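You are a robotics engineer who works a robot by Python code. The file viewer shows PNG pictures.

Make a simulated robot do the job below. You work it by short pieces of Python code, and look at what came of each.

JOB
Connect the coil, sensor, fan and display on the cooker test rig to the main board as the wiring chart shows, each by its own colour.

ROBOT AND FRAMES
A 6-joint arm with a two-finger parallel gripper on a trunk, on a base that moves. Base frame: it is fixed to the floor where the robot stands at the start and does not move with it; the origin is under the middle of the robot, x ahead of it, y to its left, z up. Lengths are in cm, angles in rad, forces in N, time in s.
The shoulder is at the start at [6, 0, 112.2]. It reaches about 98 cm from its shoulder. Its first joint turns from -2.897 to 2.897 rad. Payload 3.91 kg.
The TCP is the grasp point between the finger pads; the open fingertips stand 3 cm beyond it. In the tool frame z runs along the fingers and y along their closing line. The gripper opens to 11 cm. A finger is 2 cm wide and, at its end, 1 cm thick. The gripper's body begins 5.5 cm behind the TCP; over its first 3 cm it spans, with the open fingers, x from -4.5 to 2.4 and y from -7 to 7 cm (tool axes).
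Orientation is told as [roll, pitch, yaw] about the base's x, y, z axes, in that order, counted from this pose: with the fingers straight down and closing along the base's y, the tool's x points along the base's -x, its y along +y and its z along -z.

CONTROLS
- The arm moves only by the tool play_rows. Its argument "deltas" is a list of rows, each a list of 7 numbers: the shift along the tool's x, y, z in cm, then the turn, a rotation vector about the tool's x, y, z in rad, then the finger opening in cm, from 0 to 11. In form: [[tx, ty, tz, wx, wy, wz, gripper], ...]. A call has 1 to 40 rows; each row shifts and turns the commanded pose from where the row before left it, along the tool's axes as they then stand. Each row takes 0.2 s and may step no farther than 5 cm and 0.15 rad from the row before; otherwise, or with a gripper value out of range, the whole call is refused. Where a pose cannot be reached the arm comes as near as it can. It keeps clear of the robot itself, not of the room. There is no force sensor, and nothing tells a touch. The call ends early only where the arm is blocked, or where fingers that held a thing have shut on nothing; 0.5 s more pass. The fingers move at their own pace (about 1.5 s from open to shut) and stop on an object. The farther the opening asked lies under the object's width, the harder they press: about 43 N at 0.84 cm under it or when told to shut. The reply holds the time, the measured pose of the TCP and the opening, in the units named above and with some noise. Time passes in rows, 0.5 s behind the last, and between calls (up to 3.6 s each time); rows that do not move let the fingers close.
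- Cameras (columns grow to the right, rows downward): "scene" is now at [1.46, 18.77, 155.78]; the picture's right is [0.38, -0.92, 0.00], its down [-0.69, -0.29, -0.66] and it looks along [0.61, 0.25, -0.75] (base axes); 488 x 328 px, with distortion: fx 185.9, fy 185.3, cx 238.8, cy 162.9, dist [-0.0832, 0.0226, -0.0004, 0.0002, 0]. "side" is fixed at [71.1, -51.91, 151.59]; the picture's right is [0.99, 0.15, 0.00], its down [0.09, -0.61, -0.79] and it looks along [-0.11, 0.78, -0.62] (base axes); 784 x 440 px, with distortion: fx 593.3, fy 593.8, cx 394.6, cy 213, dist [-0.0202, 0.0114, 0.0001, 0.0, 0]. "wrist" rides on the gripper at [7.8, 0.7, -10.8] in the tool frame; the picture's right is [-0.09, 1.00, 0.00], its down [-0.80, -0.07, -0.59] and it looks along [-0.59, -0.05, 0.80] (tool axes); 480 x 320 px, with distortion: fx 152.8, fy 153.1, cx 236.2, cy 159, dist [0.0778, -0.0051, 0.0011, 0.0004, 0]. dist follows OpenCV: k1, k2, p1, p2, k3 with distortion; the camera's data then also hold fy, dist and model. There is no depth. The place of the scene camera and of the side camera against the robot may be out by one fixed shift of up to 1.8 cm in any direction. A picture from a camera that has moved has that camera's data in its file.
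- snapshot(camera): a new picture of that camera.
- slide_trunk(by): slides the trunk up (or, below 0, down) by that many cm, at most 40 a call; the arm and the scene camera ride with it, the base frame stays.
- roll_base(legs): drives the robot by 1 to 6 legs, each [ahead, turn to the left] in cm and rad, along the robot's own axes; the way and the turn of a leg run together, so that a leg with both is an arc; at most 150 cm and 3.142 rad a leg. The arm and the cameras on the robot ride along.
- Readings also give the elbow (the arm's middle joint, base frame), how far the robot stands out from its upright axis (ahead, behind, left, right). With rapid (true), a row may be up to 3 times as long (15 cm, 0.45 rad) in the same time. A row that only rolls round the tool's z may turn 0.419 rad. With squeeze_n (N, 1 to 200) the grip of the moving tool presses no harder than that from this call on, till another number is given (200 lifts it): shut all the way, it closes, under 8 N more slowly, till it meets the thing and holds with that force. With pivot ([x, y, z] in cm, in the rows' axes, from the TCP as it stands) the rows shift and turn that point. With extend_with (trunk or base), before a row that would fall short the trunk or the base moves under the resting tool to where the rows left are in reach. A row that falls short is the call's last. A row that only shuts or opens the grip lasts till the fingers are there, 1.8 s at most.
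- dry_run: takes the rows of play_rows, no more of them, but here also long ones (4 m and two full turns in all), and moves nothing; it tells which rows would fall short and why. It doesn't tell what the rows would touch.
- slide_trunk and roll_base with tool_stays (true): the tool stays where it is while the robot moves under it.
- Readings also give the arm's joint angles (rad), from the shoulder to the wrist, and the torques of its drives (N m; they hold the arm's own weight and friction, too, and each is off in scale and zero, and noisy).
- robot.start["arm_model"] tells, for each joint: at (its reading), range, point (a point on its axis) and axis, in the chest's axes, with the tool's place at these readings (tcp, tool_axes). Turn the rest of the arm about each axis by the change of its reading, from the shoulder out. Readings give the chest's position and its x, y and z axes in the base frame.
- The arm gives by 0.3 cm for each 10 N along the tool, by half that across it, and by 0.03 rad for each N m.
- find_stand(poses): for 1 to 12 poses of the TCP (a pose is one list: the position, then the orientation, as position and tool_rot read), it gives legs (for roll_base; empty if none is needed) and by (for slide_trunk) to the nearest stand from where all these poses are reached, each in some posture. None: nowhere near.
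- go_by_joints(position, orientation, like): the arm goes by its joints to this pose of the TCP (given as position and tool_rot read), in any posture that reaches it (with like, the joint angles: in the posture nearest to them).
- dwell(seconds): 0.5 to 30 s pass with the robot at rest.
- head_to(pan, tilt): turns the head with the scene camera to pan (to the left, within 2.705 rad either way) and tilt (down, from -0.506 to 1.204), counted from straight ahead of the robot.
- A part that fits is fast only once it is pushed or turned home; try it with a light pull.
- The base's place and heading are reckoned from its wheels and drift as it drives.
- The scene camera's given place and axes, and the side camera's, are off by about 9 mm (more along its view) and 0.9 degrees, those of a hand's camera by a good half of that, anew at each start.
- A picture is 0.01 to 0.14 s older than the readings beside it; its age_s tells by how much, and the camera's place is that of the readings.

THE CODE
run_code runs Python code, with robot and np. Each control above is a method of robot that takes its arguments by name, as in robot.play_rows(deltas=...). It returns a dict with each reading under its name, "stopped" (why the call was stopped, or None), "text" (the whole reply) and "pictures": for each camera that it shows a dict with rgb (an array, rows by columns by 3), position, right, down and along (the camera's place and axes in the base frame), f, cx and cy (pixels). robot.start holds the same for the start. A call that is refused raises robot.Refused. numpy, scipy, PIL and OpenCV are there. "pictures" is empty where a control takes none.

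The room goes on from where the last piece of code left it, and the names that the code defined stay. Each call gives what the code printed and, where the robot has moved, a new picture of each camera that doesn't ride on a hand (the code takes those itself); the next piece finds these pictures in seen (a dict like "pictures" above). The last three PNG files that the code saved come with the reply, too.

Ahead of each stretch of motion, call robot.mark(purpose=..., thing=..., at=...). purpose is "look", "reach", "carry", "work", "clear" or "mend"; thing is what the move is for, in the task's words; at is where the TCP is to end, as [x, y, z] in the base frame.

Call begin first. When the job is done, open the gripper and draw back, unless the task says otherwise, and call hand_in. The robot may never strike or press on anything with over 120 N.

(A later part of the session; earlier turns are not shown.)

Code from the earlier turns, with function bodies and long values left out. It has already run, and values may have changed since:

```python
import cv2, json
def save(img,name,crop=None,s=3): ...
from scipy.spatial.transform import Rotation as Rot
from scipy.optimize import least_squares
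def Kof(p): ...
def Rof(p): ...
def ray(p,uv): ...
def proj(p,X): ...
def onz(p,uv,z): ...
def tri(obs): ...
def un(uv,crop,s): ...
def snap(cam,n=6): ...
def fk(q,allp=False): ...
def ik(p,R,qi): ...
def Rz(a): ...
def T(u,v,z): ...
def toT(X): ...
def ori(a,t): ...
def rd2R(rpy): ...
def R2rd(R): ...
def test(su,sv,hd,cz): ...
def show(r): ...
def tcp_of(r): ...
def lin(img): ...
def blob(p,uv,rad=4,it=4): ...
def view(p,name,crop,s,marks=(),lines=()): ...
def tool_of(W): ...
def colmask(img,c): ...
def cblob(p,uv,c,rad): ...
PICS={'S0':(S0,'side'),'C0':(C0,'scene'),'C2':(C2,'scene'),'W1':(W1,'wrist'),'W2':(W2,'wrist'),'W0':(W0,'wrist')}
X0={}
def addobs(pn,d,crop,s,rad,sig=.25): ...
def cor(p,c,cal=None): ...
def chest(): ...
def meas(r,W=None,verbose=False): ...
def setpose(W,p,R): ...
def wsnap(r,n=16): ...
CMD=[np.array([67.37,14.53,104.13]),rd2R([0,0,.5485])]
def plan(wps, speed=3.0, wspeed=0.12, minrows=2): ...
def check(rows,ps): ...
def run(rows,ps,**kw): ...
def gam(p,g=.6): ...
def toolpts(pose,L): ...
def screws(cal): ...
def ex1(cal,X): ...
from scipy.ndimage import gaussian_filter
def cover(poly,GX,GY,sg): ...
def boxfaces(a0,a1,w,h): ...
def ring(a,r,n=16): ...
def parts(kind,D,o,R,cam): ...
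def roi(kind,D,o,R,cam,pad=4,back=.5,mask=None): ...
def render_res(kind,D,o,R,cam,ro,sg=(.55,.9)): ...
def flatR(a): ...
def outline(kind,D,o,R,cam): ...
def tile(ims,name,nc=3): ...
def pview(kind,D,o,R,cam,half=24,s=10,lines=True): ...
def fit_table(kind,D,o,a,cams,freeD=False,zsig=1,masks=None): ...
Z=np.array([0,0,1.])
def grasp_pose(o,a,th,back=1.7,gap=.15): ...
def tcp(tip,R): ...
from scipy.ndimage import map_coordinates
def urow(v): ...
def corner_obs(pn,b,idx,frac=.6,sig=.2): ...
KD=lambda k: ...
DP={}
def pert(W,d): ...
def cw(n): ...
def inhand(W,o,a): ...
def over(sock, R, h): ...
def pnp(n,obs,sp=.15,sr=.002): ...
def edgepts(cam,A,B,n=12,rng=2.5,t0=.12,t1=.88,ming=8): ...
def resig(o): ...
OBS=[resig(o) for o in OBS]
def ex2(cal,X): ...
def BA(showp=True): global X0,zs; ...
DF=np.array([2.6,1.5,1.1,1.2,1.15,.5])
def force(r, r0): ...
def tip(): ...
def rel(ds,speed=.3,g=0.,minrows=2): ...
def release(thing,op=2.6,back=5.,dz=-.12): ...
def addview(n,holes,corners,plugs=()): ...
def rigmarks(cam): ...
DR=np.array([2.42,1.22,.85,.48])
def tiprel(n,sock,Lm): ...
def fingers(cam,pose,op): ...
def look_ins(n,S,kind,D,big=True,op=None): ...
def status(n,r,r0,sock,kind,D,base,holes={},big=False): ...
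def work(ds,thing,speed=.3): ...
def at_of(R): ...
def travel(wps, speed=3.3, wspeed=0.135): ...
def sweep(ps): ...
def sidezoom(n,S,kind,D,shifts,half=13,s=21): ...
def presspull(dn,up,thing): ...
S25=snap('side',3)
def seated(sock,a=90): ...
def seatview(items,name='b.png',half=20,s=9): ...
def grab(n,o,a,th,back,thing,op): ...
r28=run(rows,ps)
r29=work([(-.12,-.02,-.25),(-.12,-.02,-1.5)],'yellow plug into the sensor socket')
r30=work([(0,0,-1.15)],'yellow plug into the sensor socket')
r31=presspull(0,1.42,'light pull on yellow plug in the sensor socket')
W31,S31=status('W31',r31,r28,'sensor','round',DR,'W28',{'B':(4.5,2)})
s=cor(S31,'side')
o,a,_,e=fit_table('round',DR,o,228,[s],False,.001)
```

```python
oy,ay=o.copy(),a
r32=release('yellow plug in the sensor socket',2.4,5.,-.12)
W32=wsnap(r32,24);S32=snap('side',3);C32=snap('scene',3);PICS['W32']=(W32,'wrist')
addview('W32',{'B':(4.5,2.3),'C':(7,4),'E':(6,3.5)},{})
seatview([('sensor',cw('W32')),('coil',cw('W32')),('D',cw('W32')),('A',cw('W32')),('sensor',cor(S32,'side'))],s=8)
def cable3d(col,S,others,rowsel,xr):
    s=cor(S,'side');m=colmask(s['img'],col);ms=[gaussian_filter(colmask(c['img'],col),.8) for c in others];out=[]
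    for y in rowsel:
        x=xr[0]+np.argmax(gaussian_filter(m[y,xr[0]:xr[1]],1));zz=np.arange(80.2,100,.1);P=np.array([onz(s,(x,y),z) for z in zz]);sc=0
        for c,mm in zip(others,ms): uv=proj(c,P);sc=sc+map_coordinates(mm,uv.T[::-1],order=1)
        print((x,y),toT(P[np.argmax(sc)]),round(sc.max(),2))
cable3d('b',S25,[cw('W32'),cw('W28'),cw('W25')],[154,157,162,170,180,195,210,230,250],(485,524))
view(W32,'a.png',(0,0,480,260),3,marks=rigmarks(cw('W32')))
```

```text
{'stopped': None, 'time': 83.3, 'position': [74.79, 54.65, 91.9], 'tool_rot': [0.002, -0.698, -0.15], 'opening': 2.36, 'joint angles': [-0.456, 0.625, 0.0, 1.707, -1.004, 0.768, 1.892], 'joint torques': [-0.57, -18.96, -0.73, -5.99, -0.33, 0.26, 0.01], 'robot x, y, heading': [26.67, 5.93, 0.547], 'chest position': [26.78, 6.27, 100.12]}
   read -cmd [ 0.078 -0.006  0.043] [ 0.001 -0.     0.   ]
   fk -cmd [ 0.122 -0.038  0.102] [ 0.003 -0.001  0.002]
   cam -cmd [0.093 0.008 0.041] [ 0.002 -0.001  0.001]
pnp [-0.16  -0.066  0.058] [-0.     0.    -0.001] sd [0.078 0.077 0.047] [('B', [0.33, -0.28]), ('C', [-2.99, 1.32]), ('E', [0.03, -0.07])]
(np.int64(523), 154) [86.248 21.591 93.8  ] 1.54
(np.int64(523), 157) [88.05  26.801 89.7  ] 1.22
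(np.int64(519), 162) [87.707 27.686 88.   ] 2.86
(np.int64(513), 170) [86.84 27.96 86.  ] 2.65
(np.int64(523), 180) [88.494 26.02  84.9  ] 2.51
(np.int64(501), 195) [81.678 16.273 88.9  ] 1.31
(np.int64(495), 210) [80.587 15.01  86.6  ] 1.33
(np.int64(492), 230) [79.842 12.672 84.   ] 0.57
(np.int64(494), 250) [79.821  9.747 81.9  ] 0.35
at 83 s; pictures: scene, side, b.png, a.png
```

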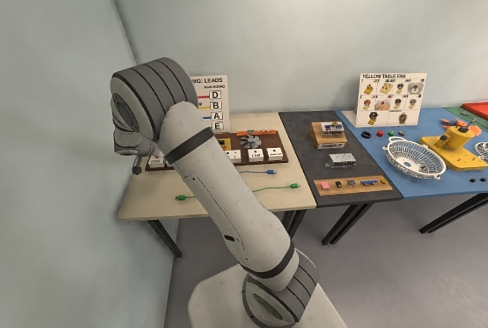

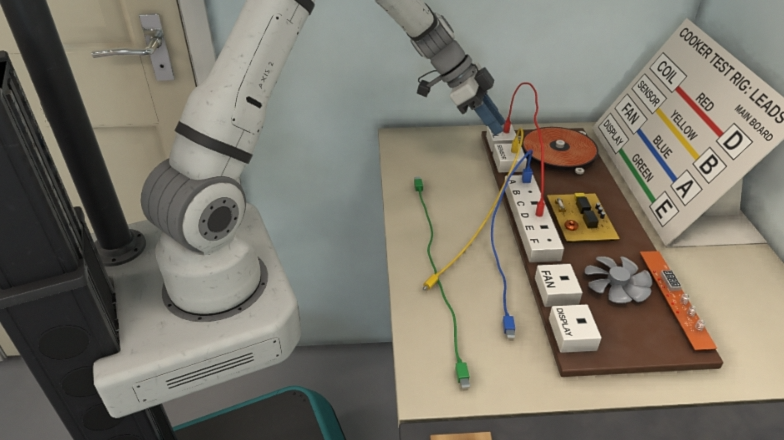

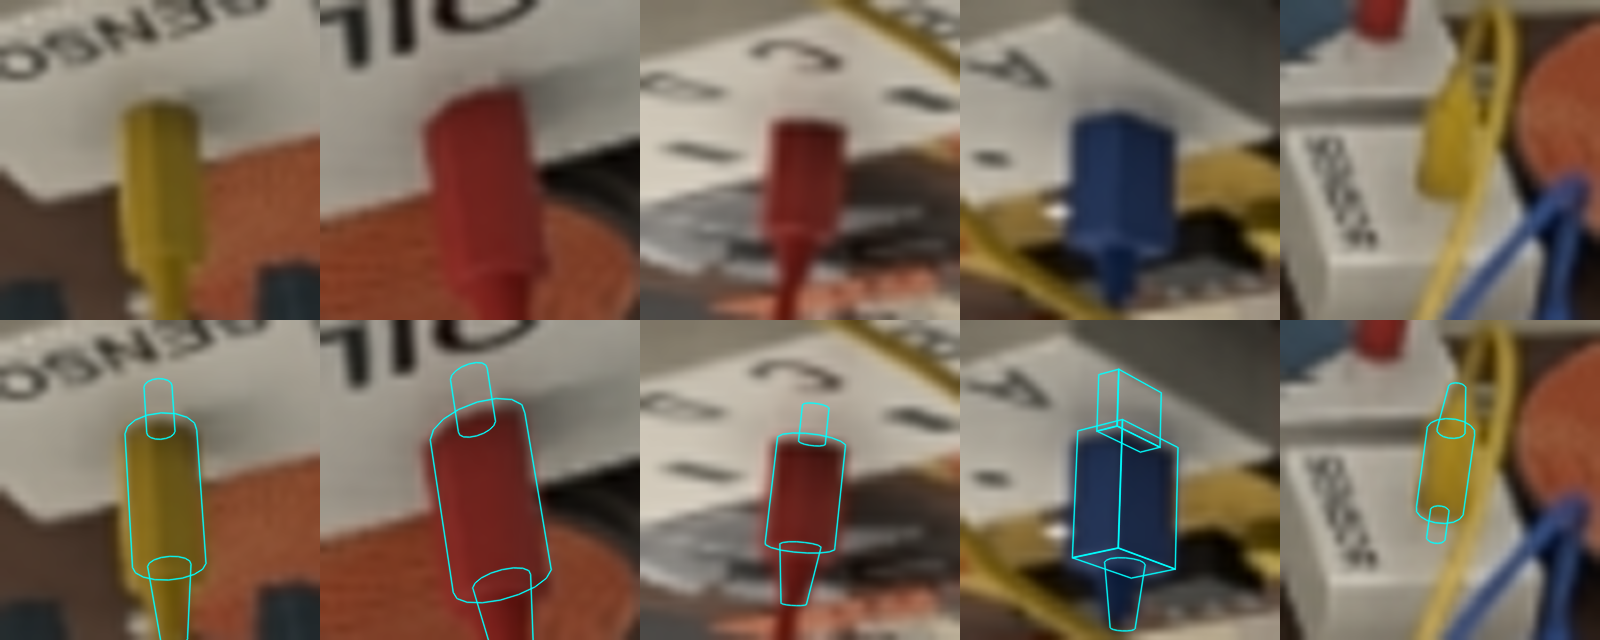

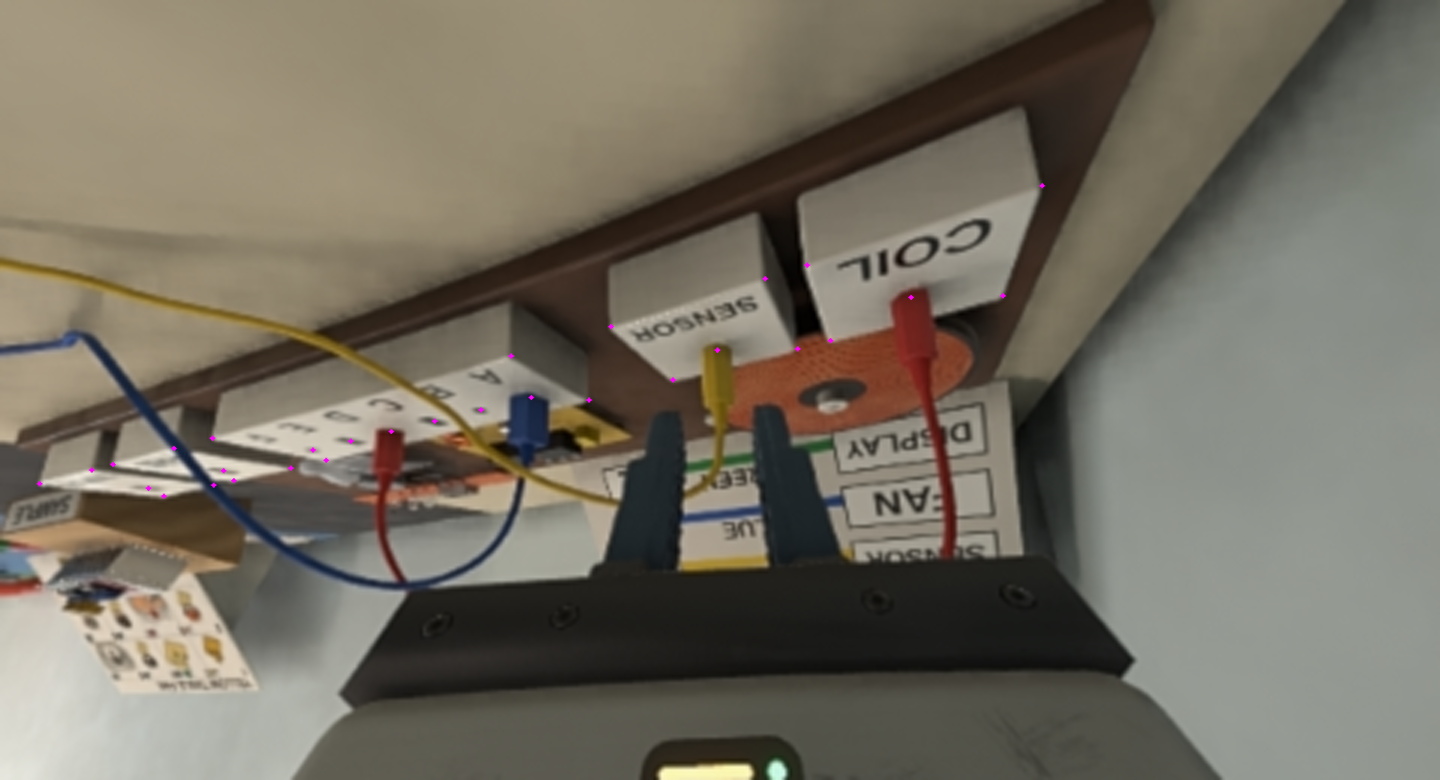

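```python
OBS=[x for x in OBS if x[0]!='W32']
oy,ay,_,e=fit_table('round',DR,oy,ay,[cor(S32,'side')],False,.001);print(toT(oy),ay,e)
g,Rg=grasp_pose(oy.copy(),228,46,.2)
rows,ps=travel([(T(78,32,95),180,-15,2.4),(g+T(1,4,7),220,33,2.2),(g+2.2*Z,228,46,2.1)],3.,.12);check(rows,ps);sweep(ps)
robot.mark(purpose='reach',thing='yellow lead, right plug',at=tcp(g,Rg))
r33=run(rows,ps)
W33=wsnap(r33,24);S33=snap('side',3);PICS['W33']=(W33,'wrist')
o,a,_,e=fit_table('round',DR,oy,ay,[cw('W33')],False,.001);print(toT(o),a,e)
tile([pview('round',DR,oy,flatR(ay),k,36,10,l) for l in(False,True) for k in(cw('W33'),cor(S33,'side'))],'a.png',2)
view(W33,'b.png',(0,0,480,220),2,marks=rigmarks(cw('W33')),lines=outline('flat',DF,X0['gR'],flatR(272),cw('W33')))
```

```text
[67.307  3.255 80.72 ] 230.68309387970214 8.371188452927068
rows 20 max dq [0.05 0.07 0.   0.04 0.18 0.06 0.24] min [-0.46  0.29  0.    1.71 -1.    0.67 -0.28] max [0.08 0.62 0.   2.04 0.01 1.23 1.89]
every row is in reach
hand sweep min [63.066  1.059 82.454] max [ 86.86   49.319 121.777]
{'stopped': None, 'time': 87.8, 'position': [66.14, 18.07, 85.14], 'tool_rot': [-0.003, 0.799, 1.037], 'opening': 2.07, 'joint angles': [0.075, 0.623, 0.0, 2.037, -0.419, 1.225, -0.265], 'joint torques': [-0.57, -15.67, -0.53, -3.41, -0.21, 0.54, 0.08], 'robot x, y, heading': [26.67, 5.93, 0.547], 'chest position': [26.77, 6.27, 100.12]}
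   read -cmd [-0.031  0.053 -0.117] [ 0.001 -0.004  0.001]
   fk -cmd [-0.025  0.097 -0.117] [ 0.003 -0.004 -0.   ]
   cam -cmd [ 0.252  0.16  -0.006] [ 0.003 -0.006  0.002]
[67.248  3.012 80.72 ] 230.7792430107281 7.183147127314669
at 88 s; pictures: scene, side, a.png, b.png
```

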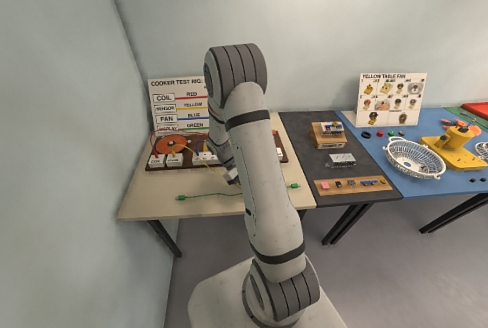

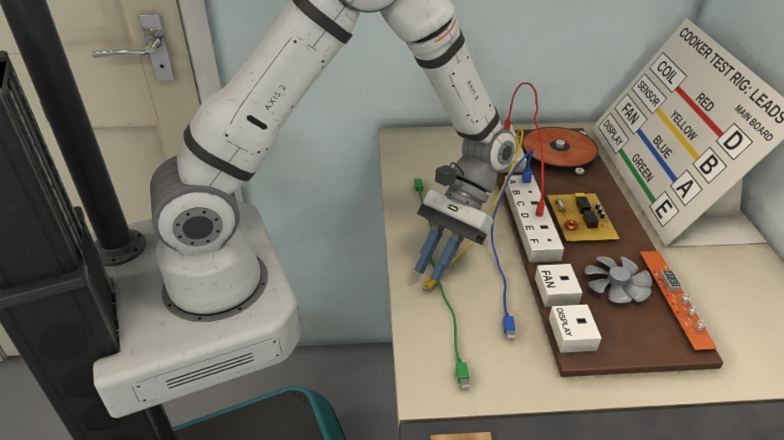

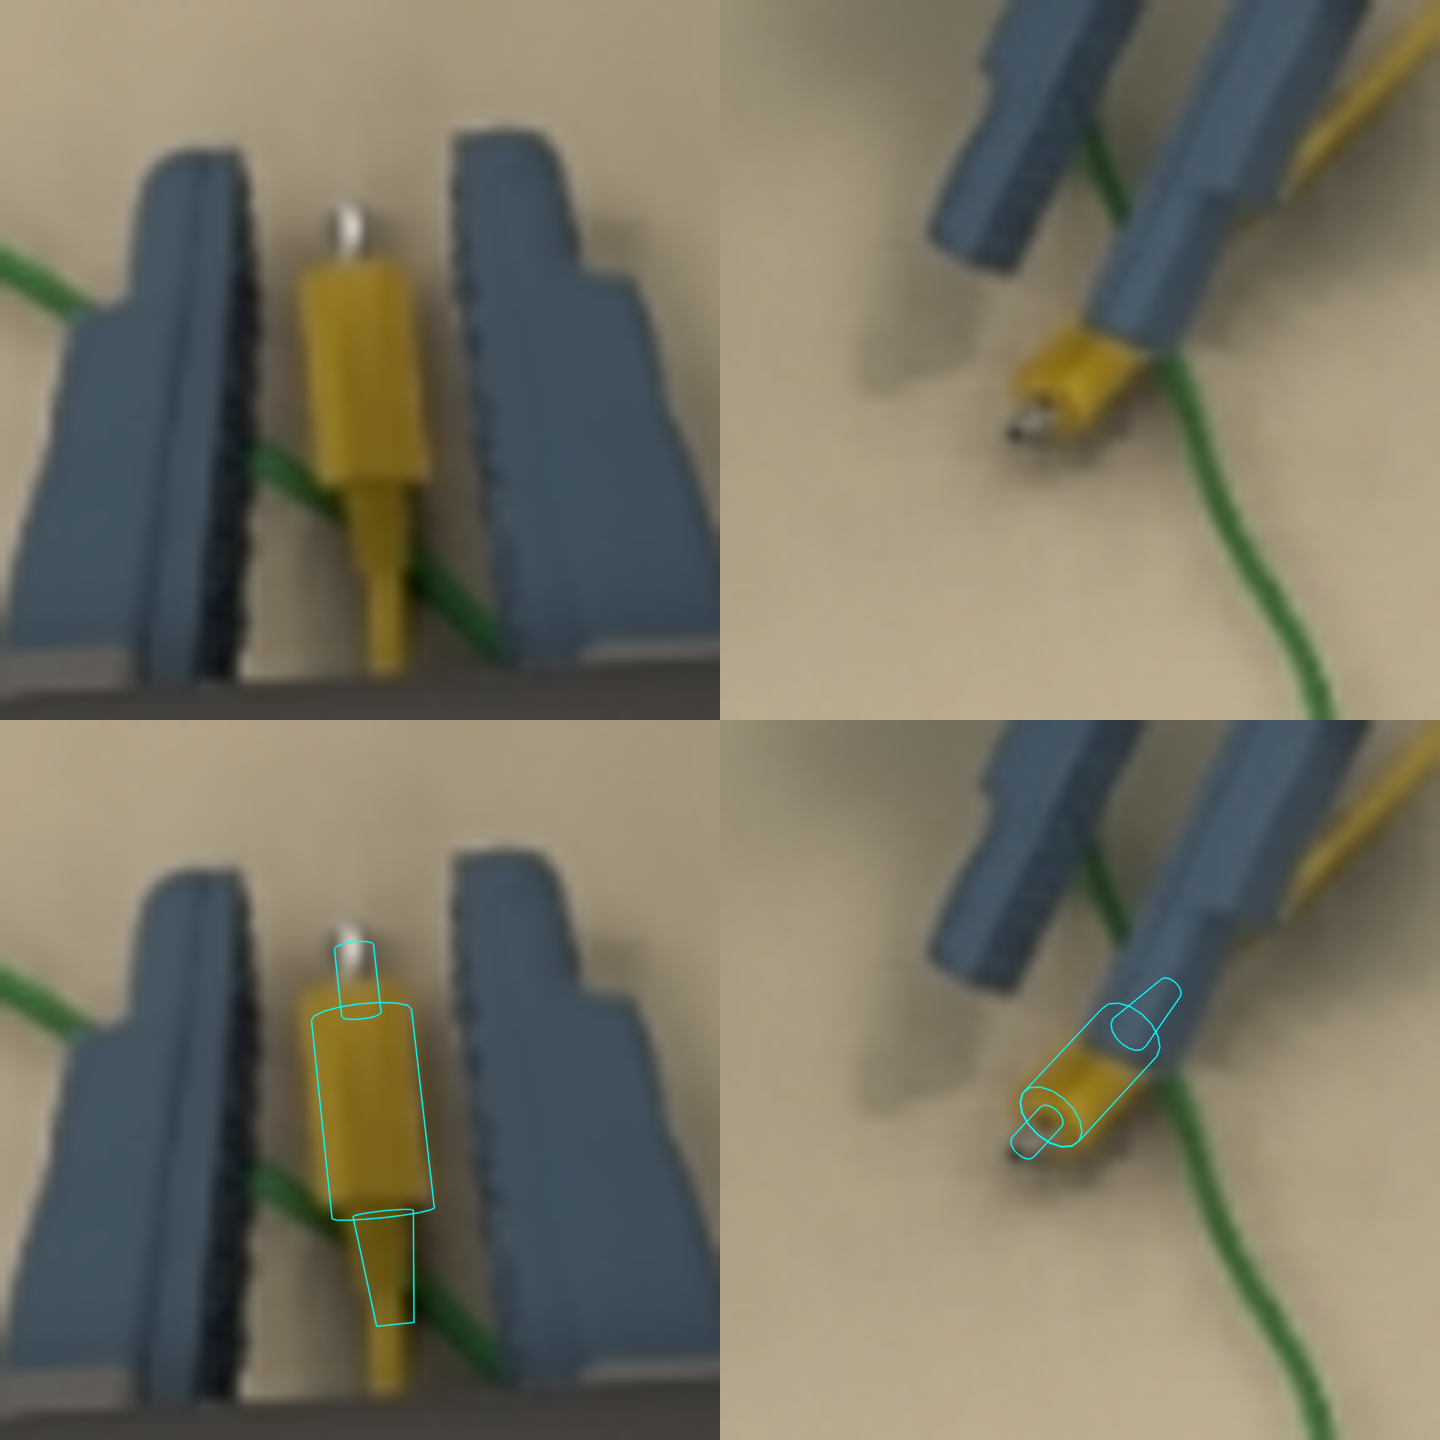

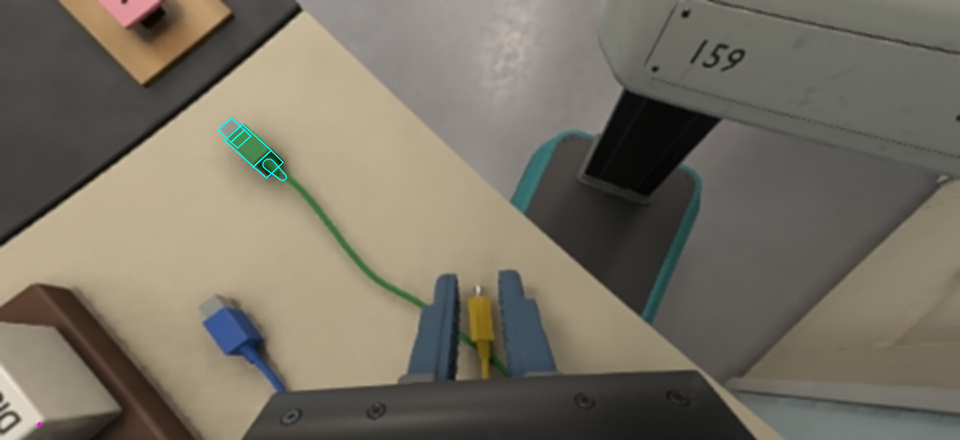

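```python
def plugR(a,pt): return flatR(a)@Rot.from_euler('y',np.radians(pt)).as_matrix()
def nomask(c,cols,extra=None):
    m=np.zeros(c['img'].shape[:2],np.uint8)
    for k in cols: m|=(colmask(c['img'],k)>.25).astype(np.uint8)
    return 1-cv2.dilate(m,np.ones((3,3),np.uint8))
def fit6(kind,D,o,a,cams,masks):
    pt=0
    for it in range(2):
        ros=[roi(kind,D,o,plugR(a,pt),c,3,1.,m) for c,m in zip(cams,masks)]
        f=lambda x:np.concatenate([render_res(kind,D,o+x[:3],plugR(a+20*x[3],pt+20*x[4]),c,r)/5 for c,r in zip(cams,ros)])
        s=least_squares(f,np.zeros(5),loss='soft_l1',max_nfev=30);o=o+s.x[:3];a+=20*s.x[3];pt+=20*s.x[4]
    return o,a,pt
og,ag,_,e=fit_table('flat',DF,X0['gR'].copy(),272,[cw('W33')],False,.001);print(toT(og-X0['gR']),ag)
pnp('W33',[('gR',proj(cw('W33'),og),.4)],.06,.001)
cams=[cw('W33'),cor(S32,'side')];ms=[nomask(c,'gb') for c in cams]
o,a,pt=fit6('round',DR,o,a,cams,ms);print(toT(o),a,pt)
print([toT(x) if i==0 else x for i,x in enumerate(fit_table('round',DR,o*[1,1,0]+80.72*Z,a,cams[:1],False,.001,ms[:1]))])
tile([pview('round',DR,o,plugR(a,pt),k,28,11) for k in cams],'a.png',2)
```

```text
[-0.075 -0.015  0.   ] 272.80317681365256
pnp [ 0.041  0.004 -0.003] [ 0. -0.  0.] sd [0.043 0.051 0.046] [('gR', [-0.14, 0.18])]
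[67.274  3.104 80.847] 229.38230159649783 4.563761295975496
[array([67.275,  3.027, 80.72 ]), np.float64(230.24676696649755), array([2.42, 1.22, 0.85, 0.48]), np.float64(5.12497674646734)]
at 88 s; pictures: a.png
```

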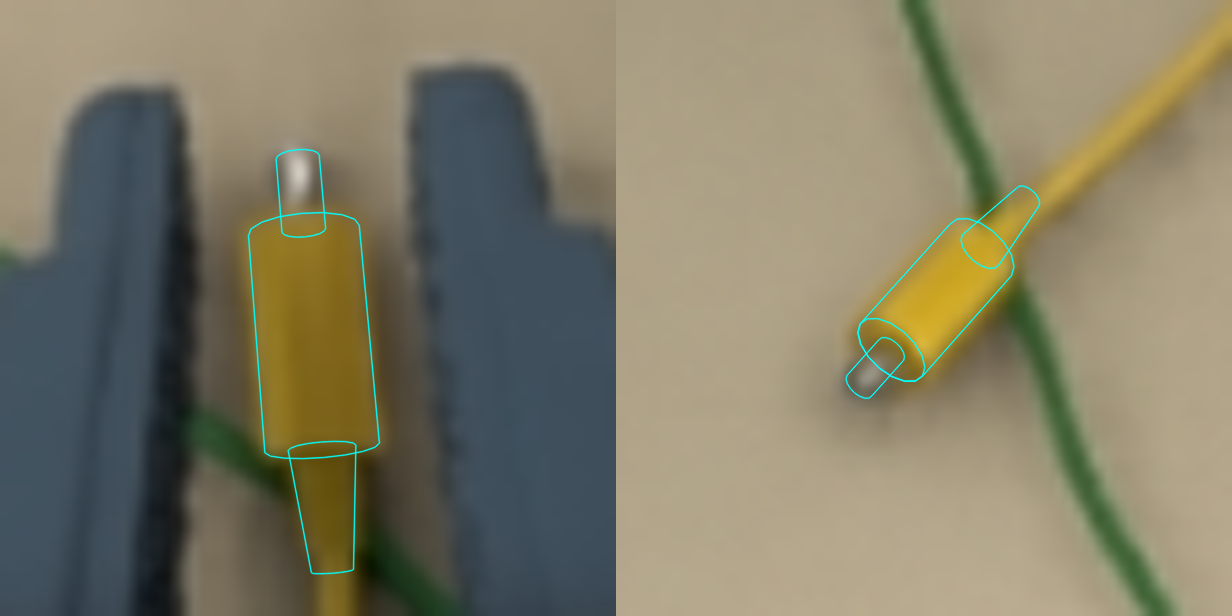

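```python
a=229.8;oy=T(67.275,3.07,80.79)
p,R=cw('W33')['tool'];off=(p+3*R[:,2]-tip())*.6
g1,Rg=grasp_pose(oy.copy(),a,46.5,.9,.35);g,Rg=grasp_pose(oy.copy(),a,46.5,1.68,.2)
rows,ps=plan([(g1-off,Rg,2.1),(g-off,Rg,2.1)],speed=.7);rows.append([0,0,0,0,0,0,0.]);ps.append(ps[-1])
robot.mark(purpose='reach',thing='yellow lead, right plug',at=tcp(g,Rg));r34=run(rows,ps)
W34=wsnap(r34,24);S34=snap('side',3);PICS['W34']=(W34,'wrist');DP['W34']=DP['W33'].copy()
HO,HR=inhand(cw('W34'),oy,a);HR=Rot.from_euler('y',-np.radians(3.5)).as_matrix()@HR;print(HO,np.degrees(np.arctan2(HR[2,0],HR[0,0])))
look_ins('W34',S34,'round',DR,True)
```

```text
{'stopped': None, 'time': 89.9, 'position': [66.78, 19.19, 83.2], 'tool_rot': [0.0, 0.808, 1.068], 'opening': 1.26, 'joint angles': [0.054, 0.682, 0.0, 2.0, -0.429, 1.215, -0.258], 'joint torques': [-0.52, -17.45, -0.68, -3.26, -0.2, 0.68, 0.02], 'robot x, y, heading': [26.67, 5.93, 0.547], 'chest position': [26.78, 6.27, 100.12]}
   read -cmd [-0.01   0.091  0.049] [ 0.003 -0.002 -0.001]
   fk -cmd [0.058 0.045 0.102] [ 0.002 -0.002 -0.005]
   cam -cmd [0.19  0.212 0.08 ] [ 0.001 -0.001 -0.003]
[0.499 0.    4.05 ] 49.84854668173205
at 90 s; pictures: scene, side, a.png, b.png
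```

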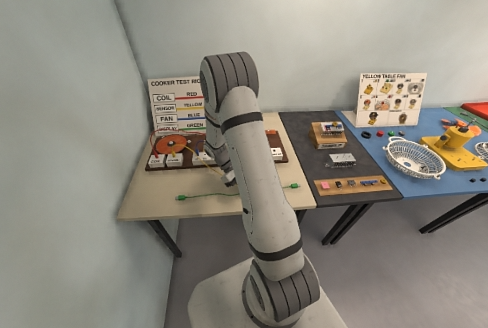

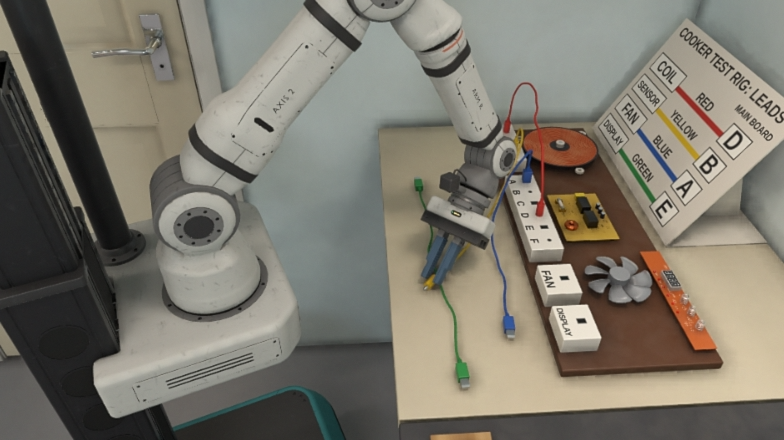

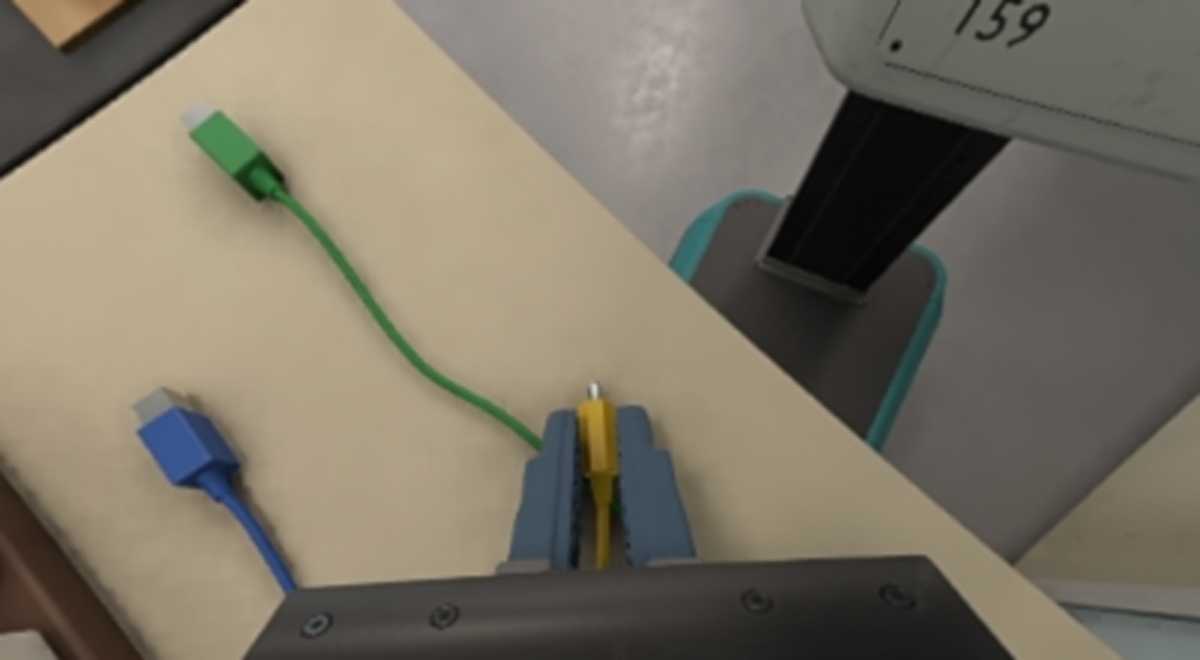

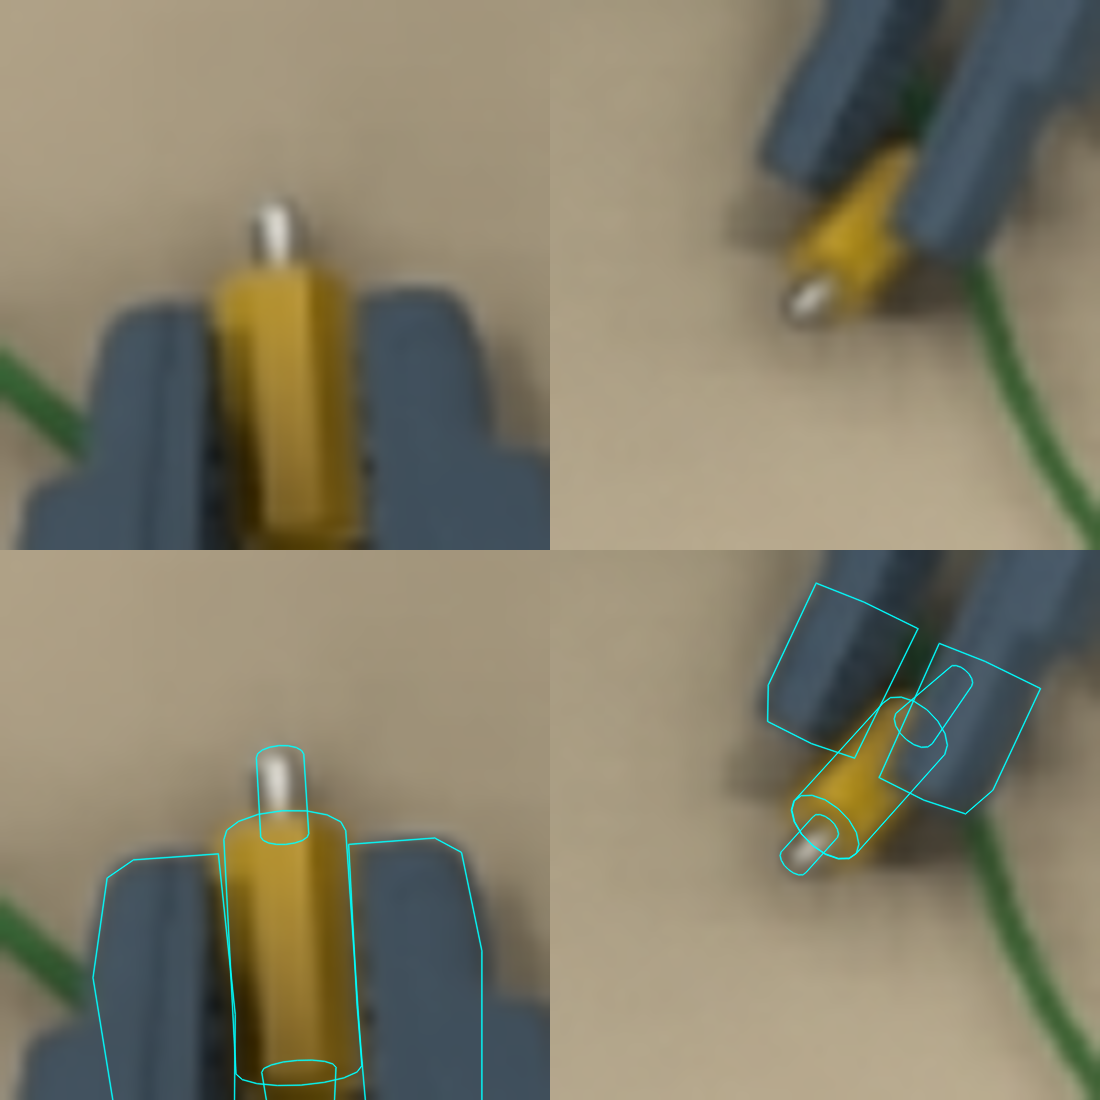

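```python
HO=HO-.04*HR[:,0];HO[1]=-.03
Ri=ori(163,-40);tg=over('B',Ri,.85+.75)
rows,ps=travel([(T(69.5,7.5,87),222,32,0),(T(75,19,92.5),178,-8,0),(T(83,24,90.5),163,-35,0),(tg,163,-40,0)],2.3,.1);check(rows,ps);sweep(ps)
```

```text
rows 25 max dq [0.04 0.06 0.   0.03 0.22 0.07 0.28] min [-0.24  0.22  0.    2.   -1.37  0.51 -0.3 ] max [0.08 0.68 0.   2.13 0.01 1.22 2.04]
every row is in reach
hand sweep min [61.702  2.201 80.83 ] max [ 90.052  34.658 119.218]
at 90 s; pictures: scene, side
```

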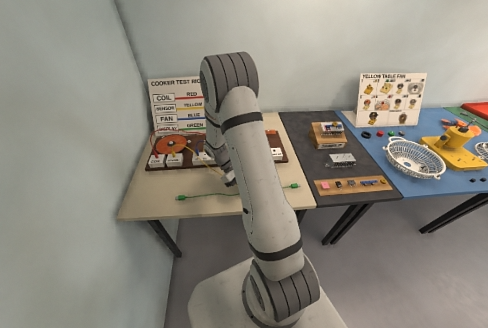

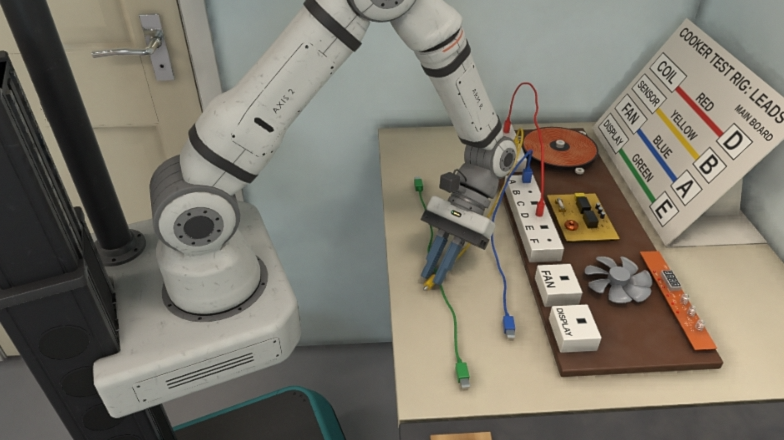

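```python
robot.mark(purpose='carry',thing='yellow lead, plug for main board B',at=tcp(tg,Ri))
r35=run(rows,ps)
W35=wsnap(r35,24);S35=snap('side',3);PICS['W35']=(W35,'wrist')
look_ins('W35',S35,'round',DR);d=tiprel('W35','B',.85)
```

```text
{'stopped': None, 'time': 95.4, 'position': [80.4, 40.2, 89.7], 'tool_rot': [0.003, -0.699, -0.099], 'opening': 1.26, 'joint angles': [-0.185, 0.518, 0.0, 2.0, -1.377, 0.504, 2.047], 'joint torques': [-0.94, -16.39, -0.83, -5.47, -0.29, 0.31, 0.01], 'robot x, y, heading': [26.67, 5.93, 0.547], 'chest position': [26.78, 6.28, 100.12]}
   read -cmd [-0.107  0.04   0.124] [ 0.002 -0.002 -0.   ]
   fk -cmd [-0.057 -0.047  0.008] [ 0.001 -0.002  0.002]
   cam -cmd [-0.128  0.041  0.109] [ 0.    -0.003  0.   ]
tip rel socket [-0.09   0.018  0.834] axis [-0.     0.002 -1.   ]
at 95 s; pictures: scene, side, a.png, b.png
```

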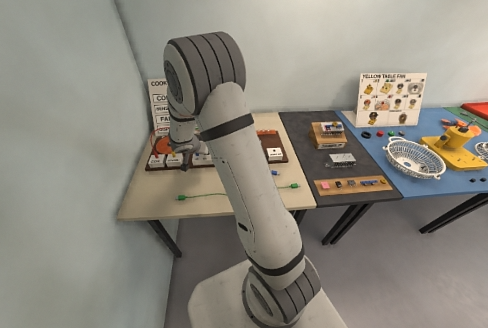

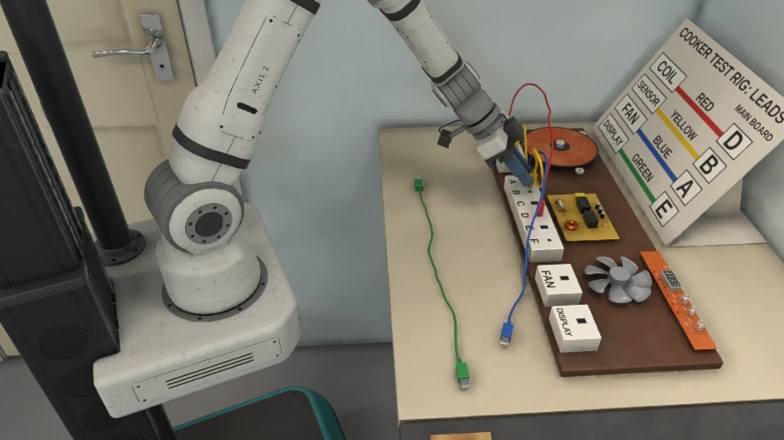

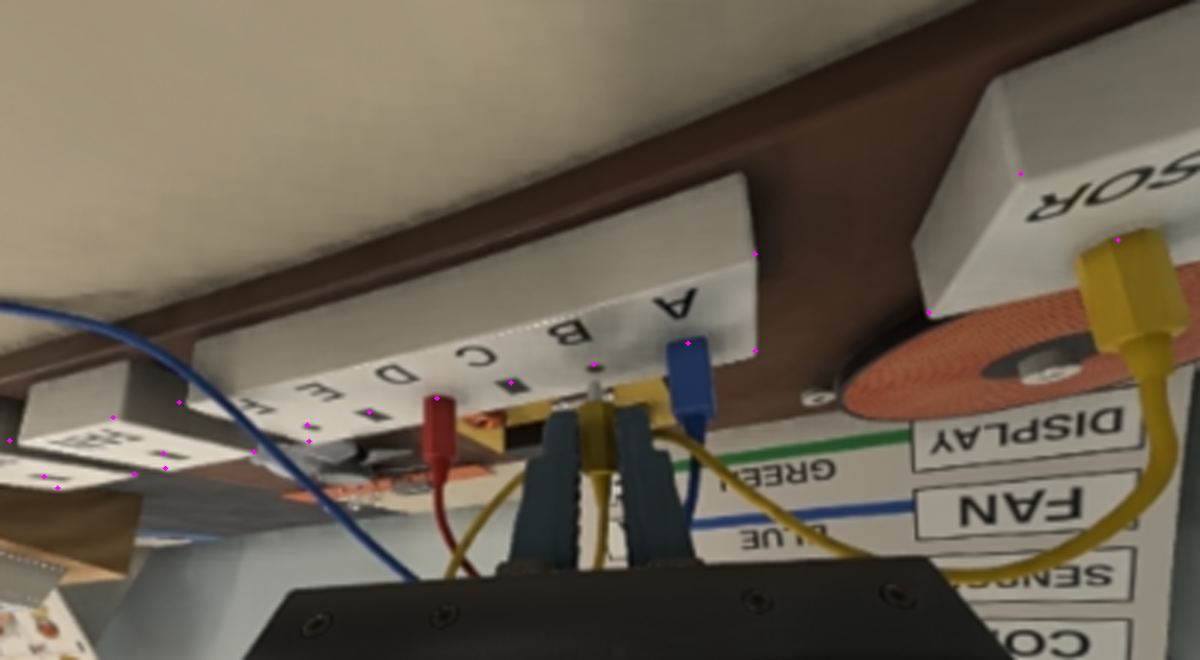

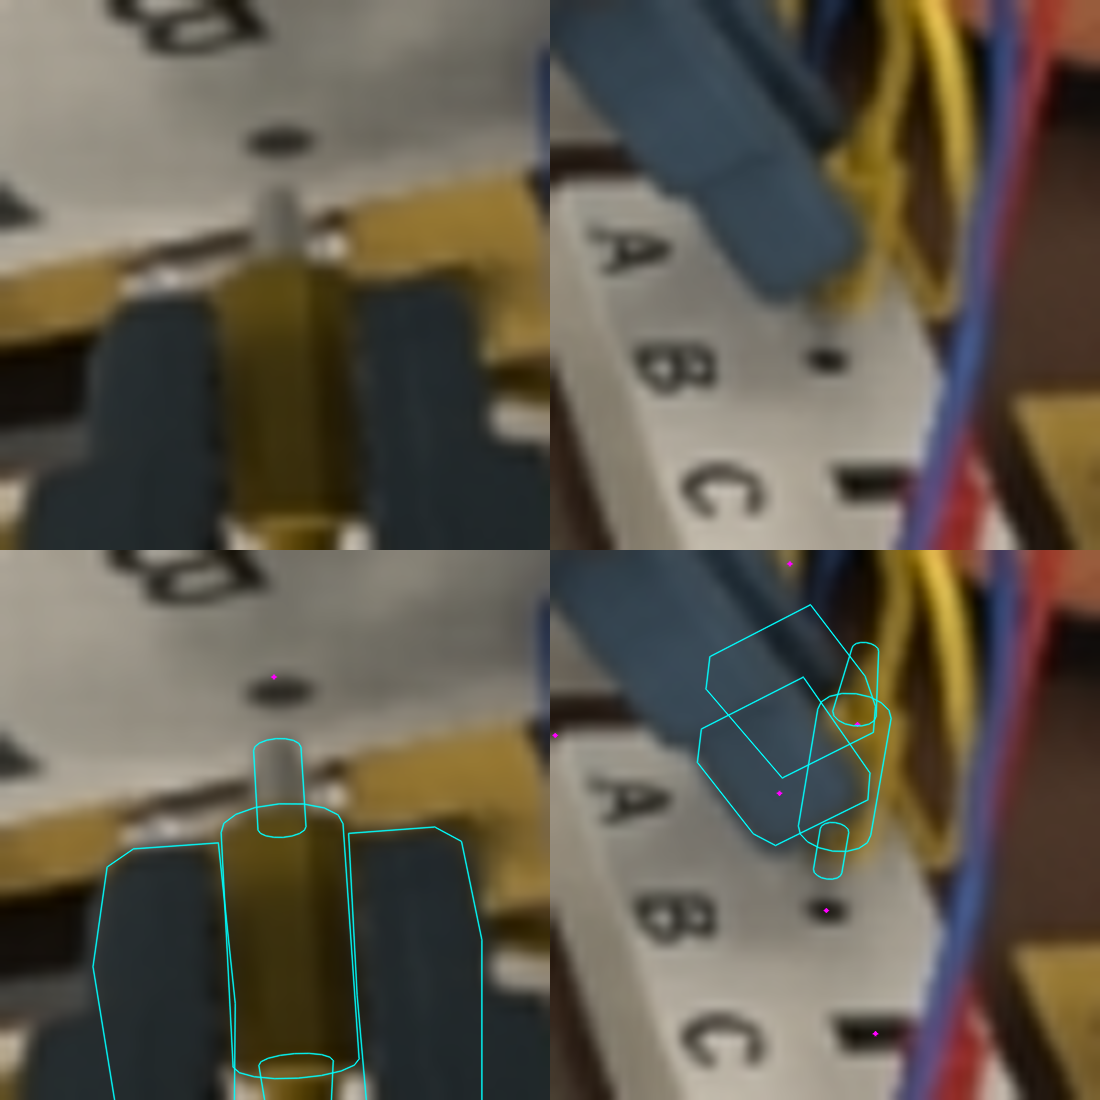

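```python
addview('W35',{'B':(5,2.7),'C':(8,4.5),'E':(8,4),'F':(4,2.3)},{})
d=tiprel('W35','B',.85);sidezoom('W35',S35,'round',DR,[(0,0,0),(.12,-.04,-.05)])
view(S35,'b.png',(470,70,610,360),4)
```

```text
pnp [-0.213 -0.    -0.061] [-0.  0. -0.] sd [0.04  0.019 0.022] [('B', [-0.1, -0.08]), ('C', [0.23, 0.05]), ('E', [-0.03, 0.02]), ('F', [-0.08, -0.0])]
tip rel socket [-0.303  0.016  0.773] axis [-0.     0.002 -1.   ]
at 95 s; pictures: a.png, b.png
```

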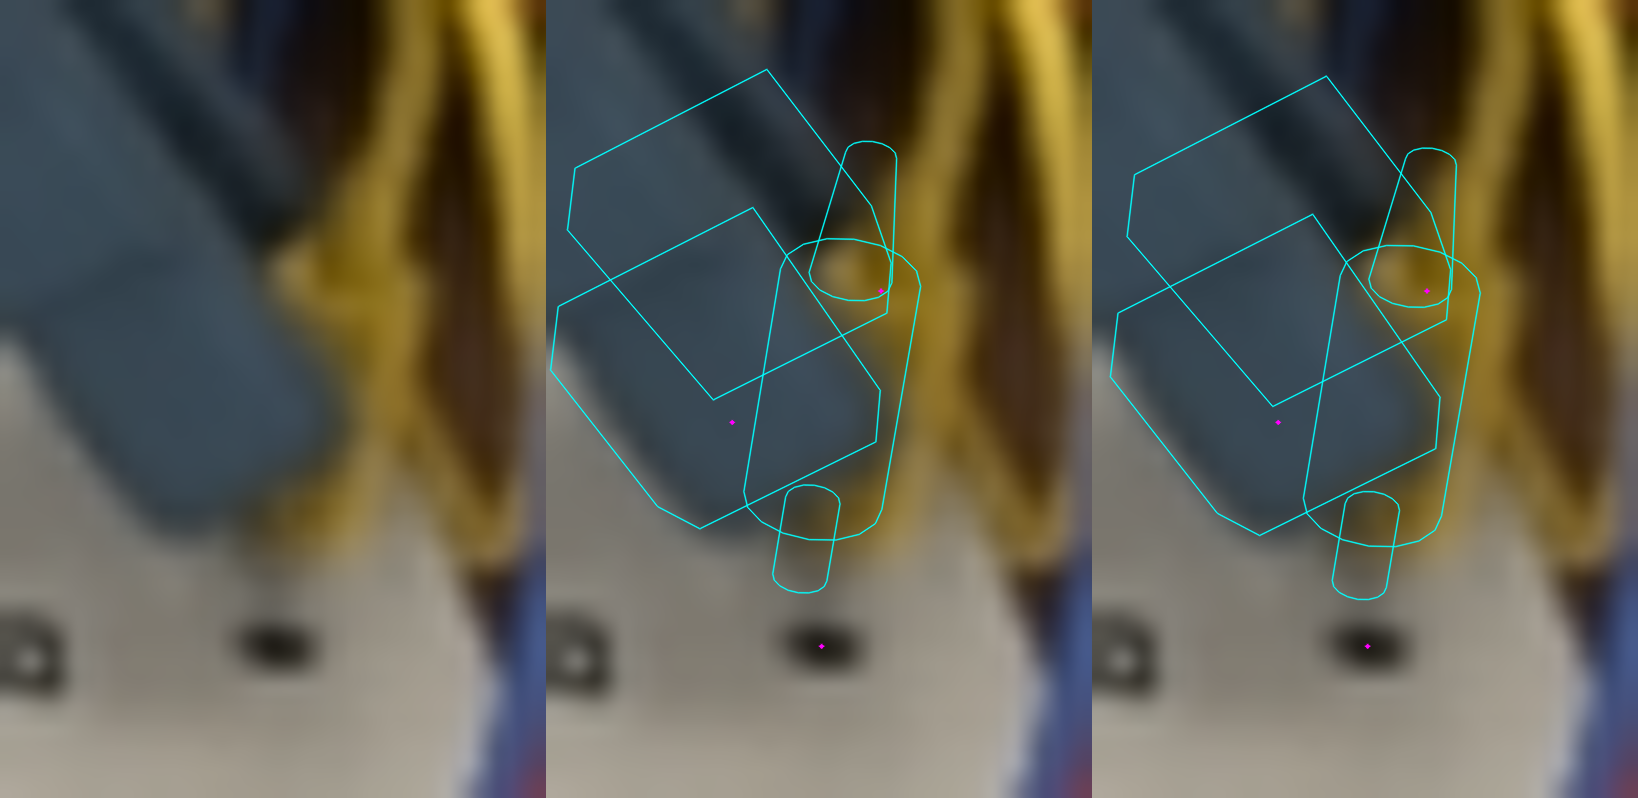

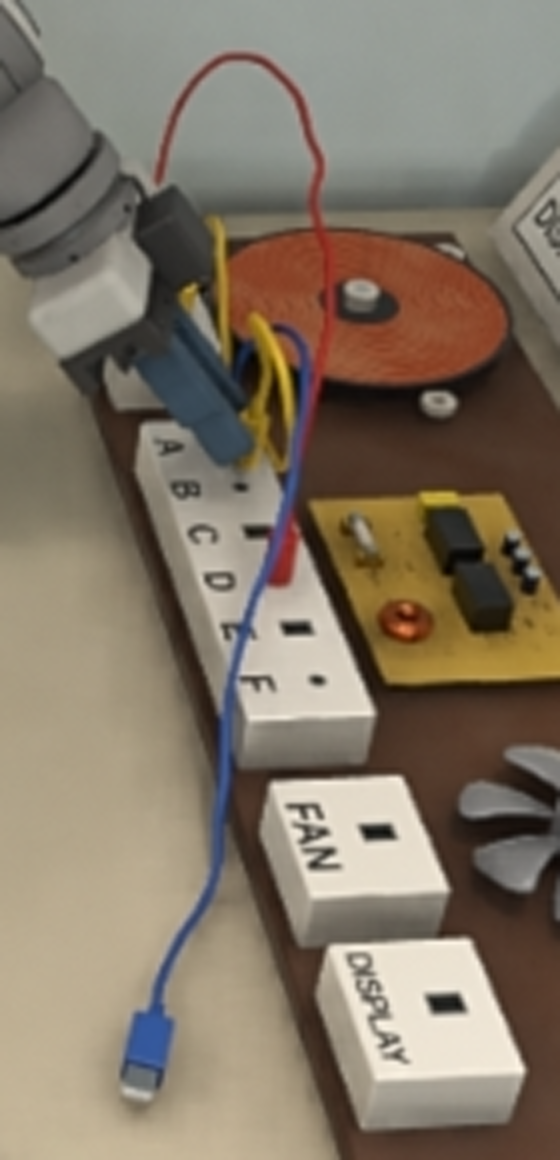

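```python
DP['W35'][:3]+=T(.12,-.04,-.05)
tp_=HO+.85*HR[:,0];HR=Rot.from_euler('y',np.radians(2.85)).as_matrix()@HR;HO=tp_-.85*HR[:,0];print(np.degrees(np.arctan2(HR[2,0],HR[0,0])))
Rn=ori(163,-43);pt_=CMD[0]+CMD[1]@tp_;t0=pt_-Rn@tp_+3*Rn[:,2]
rows,ps=plan([(t0+T(.18,.02,-.3),Rn,0),(t0+T(.18,.02,-1.55),Rn,0)],speed=.3,wspeed=.025)
robot.mark(purpose='work',thing='yellow plug into main board B',at=list(map(float,ps[-1][0])));r36=run(rows,ps)
W36,S36=status('W36',r36,r35,'B','round',DR,'W35',{'C':(8,3.5),'E':(8,3.5),'F':(4,2)})
```

```text
46.998546681732044
{'stopped': None, 'time': 97.2, 'position': [80.32, 40.3, 88.39], 'tool_rot': [0.004, -0.763, -0.101], 'opening': 1.26, 'joint angles': [-0.202, 0.552, 0.0, 2.025, -1.567, 0.543, 2.255], 'joint torques': [-1.27, -11.63, -0.43, -3.11, 0.04, -0.38, 0.04], 'robot x, y, heading': [26.67, 5.93, 0.547], 'chest position': [26.75, 6.23, 100.26]}
   read -cmd [-0.136  0.07   0.485] [-0.001 -0.013 -0.002]
   fk -cmd [-0.058 -0.049  0.308] [-0.002 -0.01  -0.001]
   cam -cmd [-0.041  0.056  0.475] [-0.002 -0.011 -0.001]
pnp [-0.198  0.002  0.044] [-0.  0. -0.] sd [0.055 0.03  0.024] [('C', [0.06, -0.01]), ('E', [0.03, 0.0]), ('F', [-0.12, 0.02])]
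force [-1.187  0.025  7.839] face rel socket [-0.063  0.039  0.545]
at 97 s; pictures: scene, side, b.png
```

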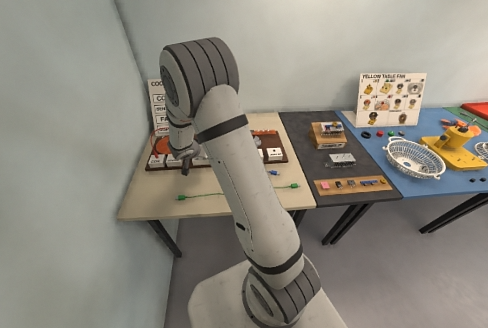

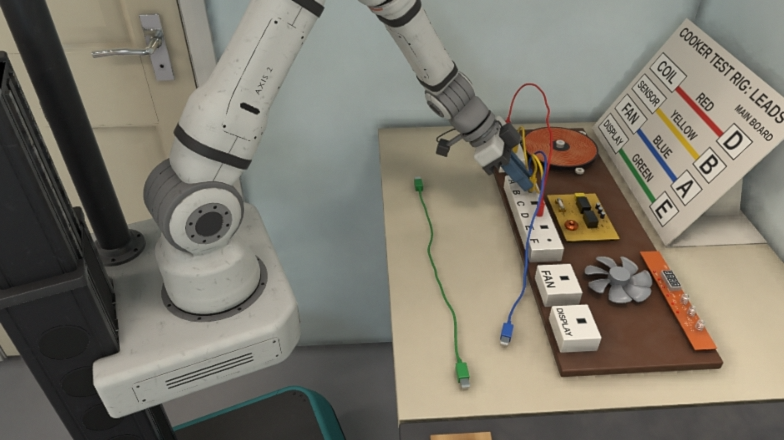

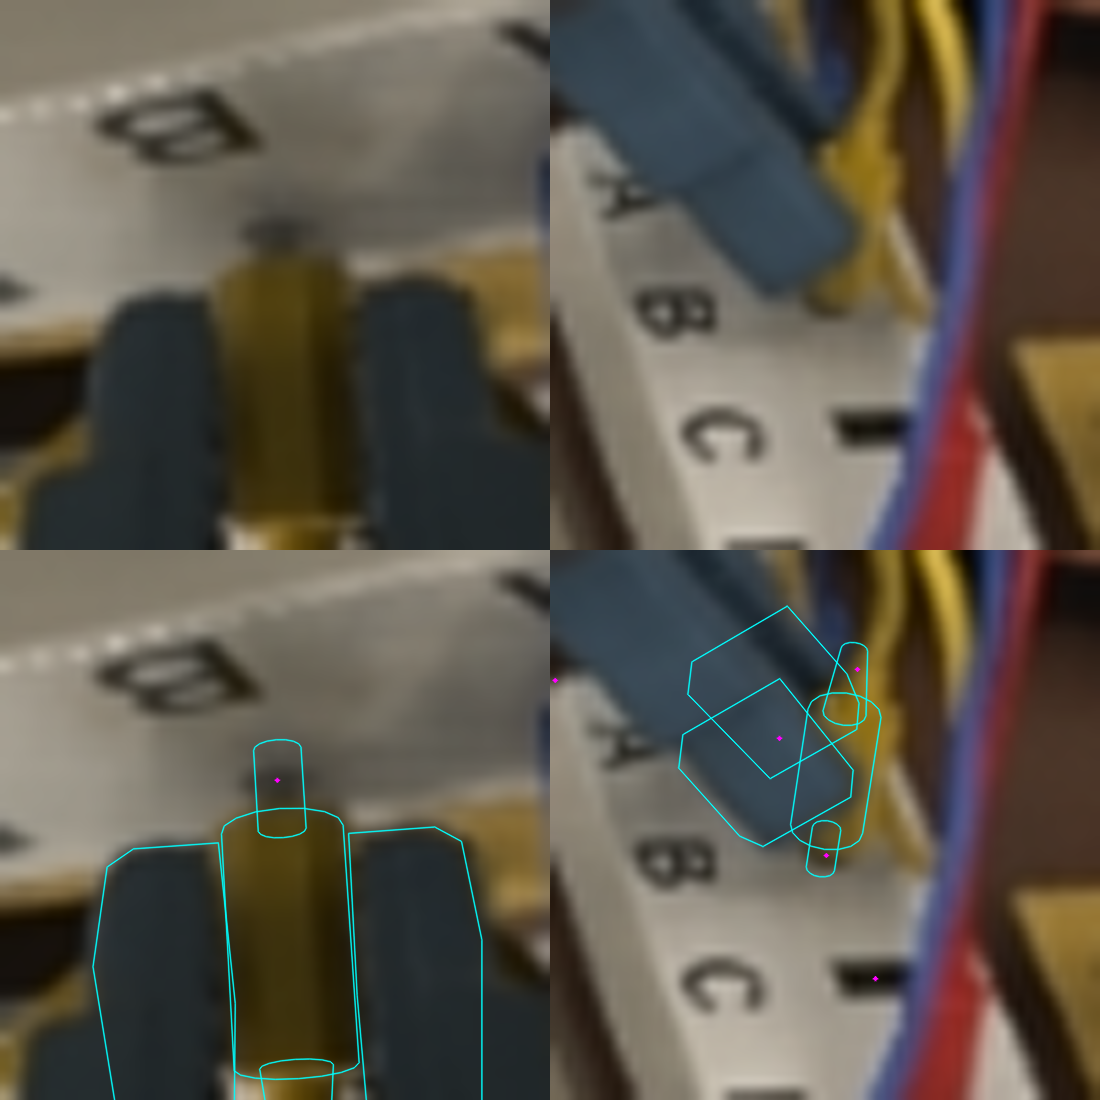

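```python
r37=work([(0,0,-1.15)],'yellow plug into main board B')
W37,S37=status('W37',r37,r35,'B','round',DR,'W36',{'C':(8,3.5),'E':(8,3.5),'F':(4,2)})
```

```text
{'stopped': None, 'time': 98.4, 'position': [80.3, 40.18, 87.86], 'tool_rot': [0.007, -0.78, -0.105], 'opening': 1.26, 'joint angles': [-0.208, 0.567, 0.0, 2.03, -1.623, 0.555, 2.32], 'joint torques': [-1.95, -4.47, -0.77, 0.17, 0.77, -1.94, 0.03], 'robot x, y, heading': [26.67, 5.93, 0.547], 'chest position': [26.58, 6.13, 100.23]}
   read -cmd [-0.18  -0.044  1.105] [-0.004 -0.03  -0.003]
   fk -cmd [-0.05   0.128  0.878] [-0.003 -0.027 -0.   ]
   cam -cmd [-0.252 -0.028  0.978] [-0.003 -0.03  -0.003]
pnp [-0.214 -0.019  0.058] [-0.  0. -0.] sd [0.061 0.034 0.025] [('C', [0.16, 0.1]), ('E', [-0.74, -0.82]), ('F', [0.12, 0.27])]
force [-1.92  -0.905 19.969] face rel socket [-0.104  0.004  0.016]
at 98 s; pictures: scene, side, b.png
```

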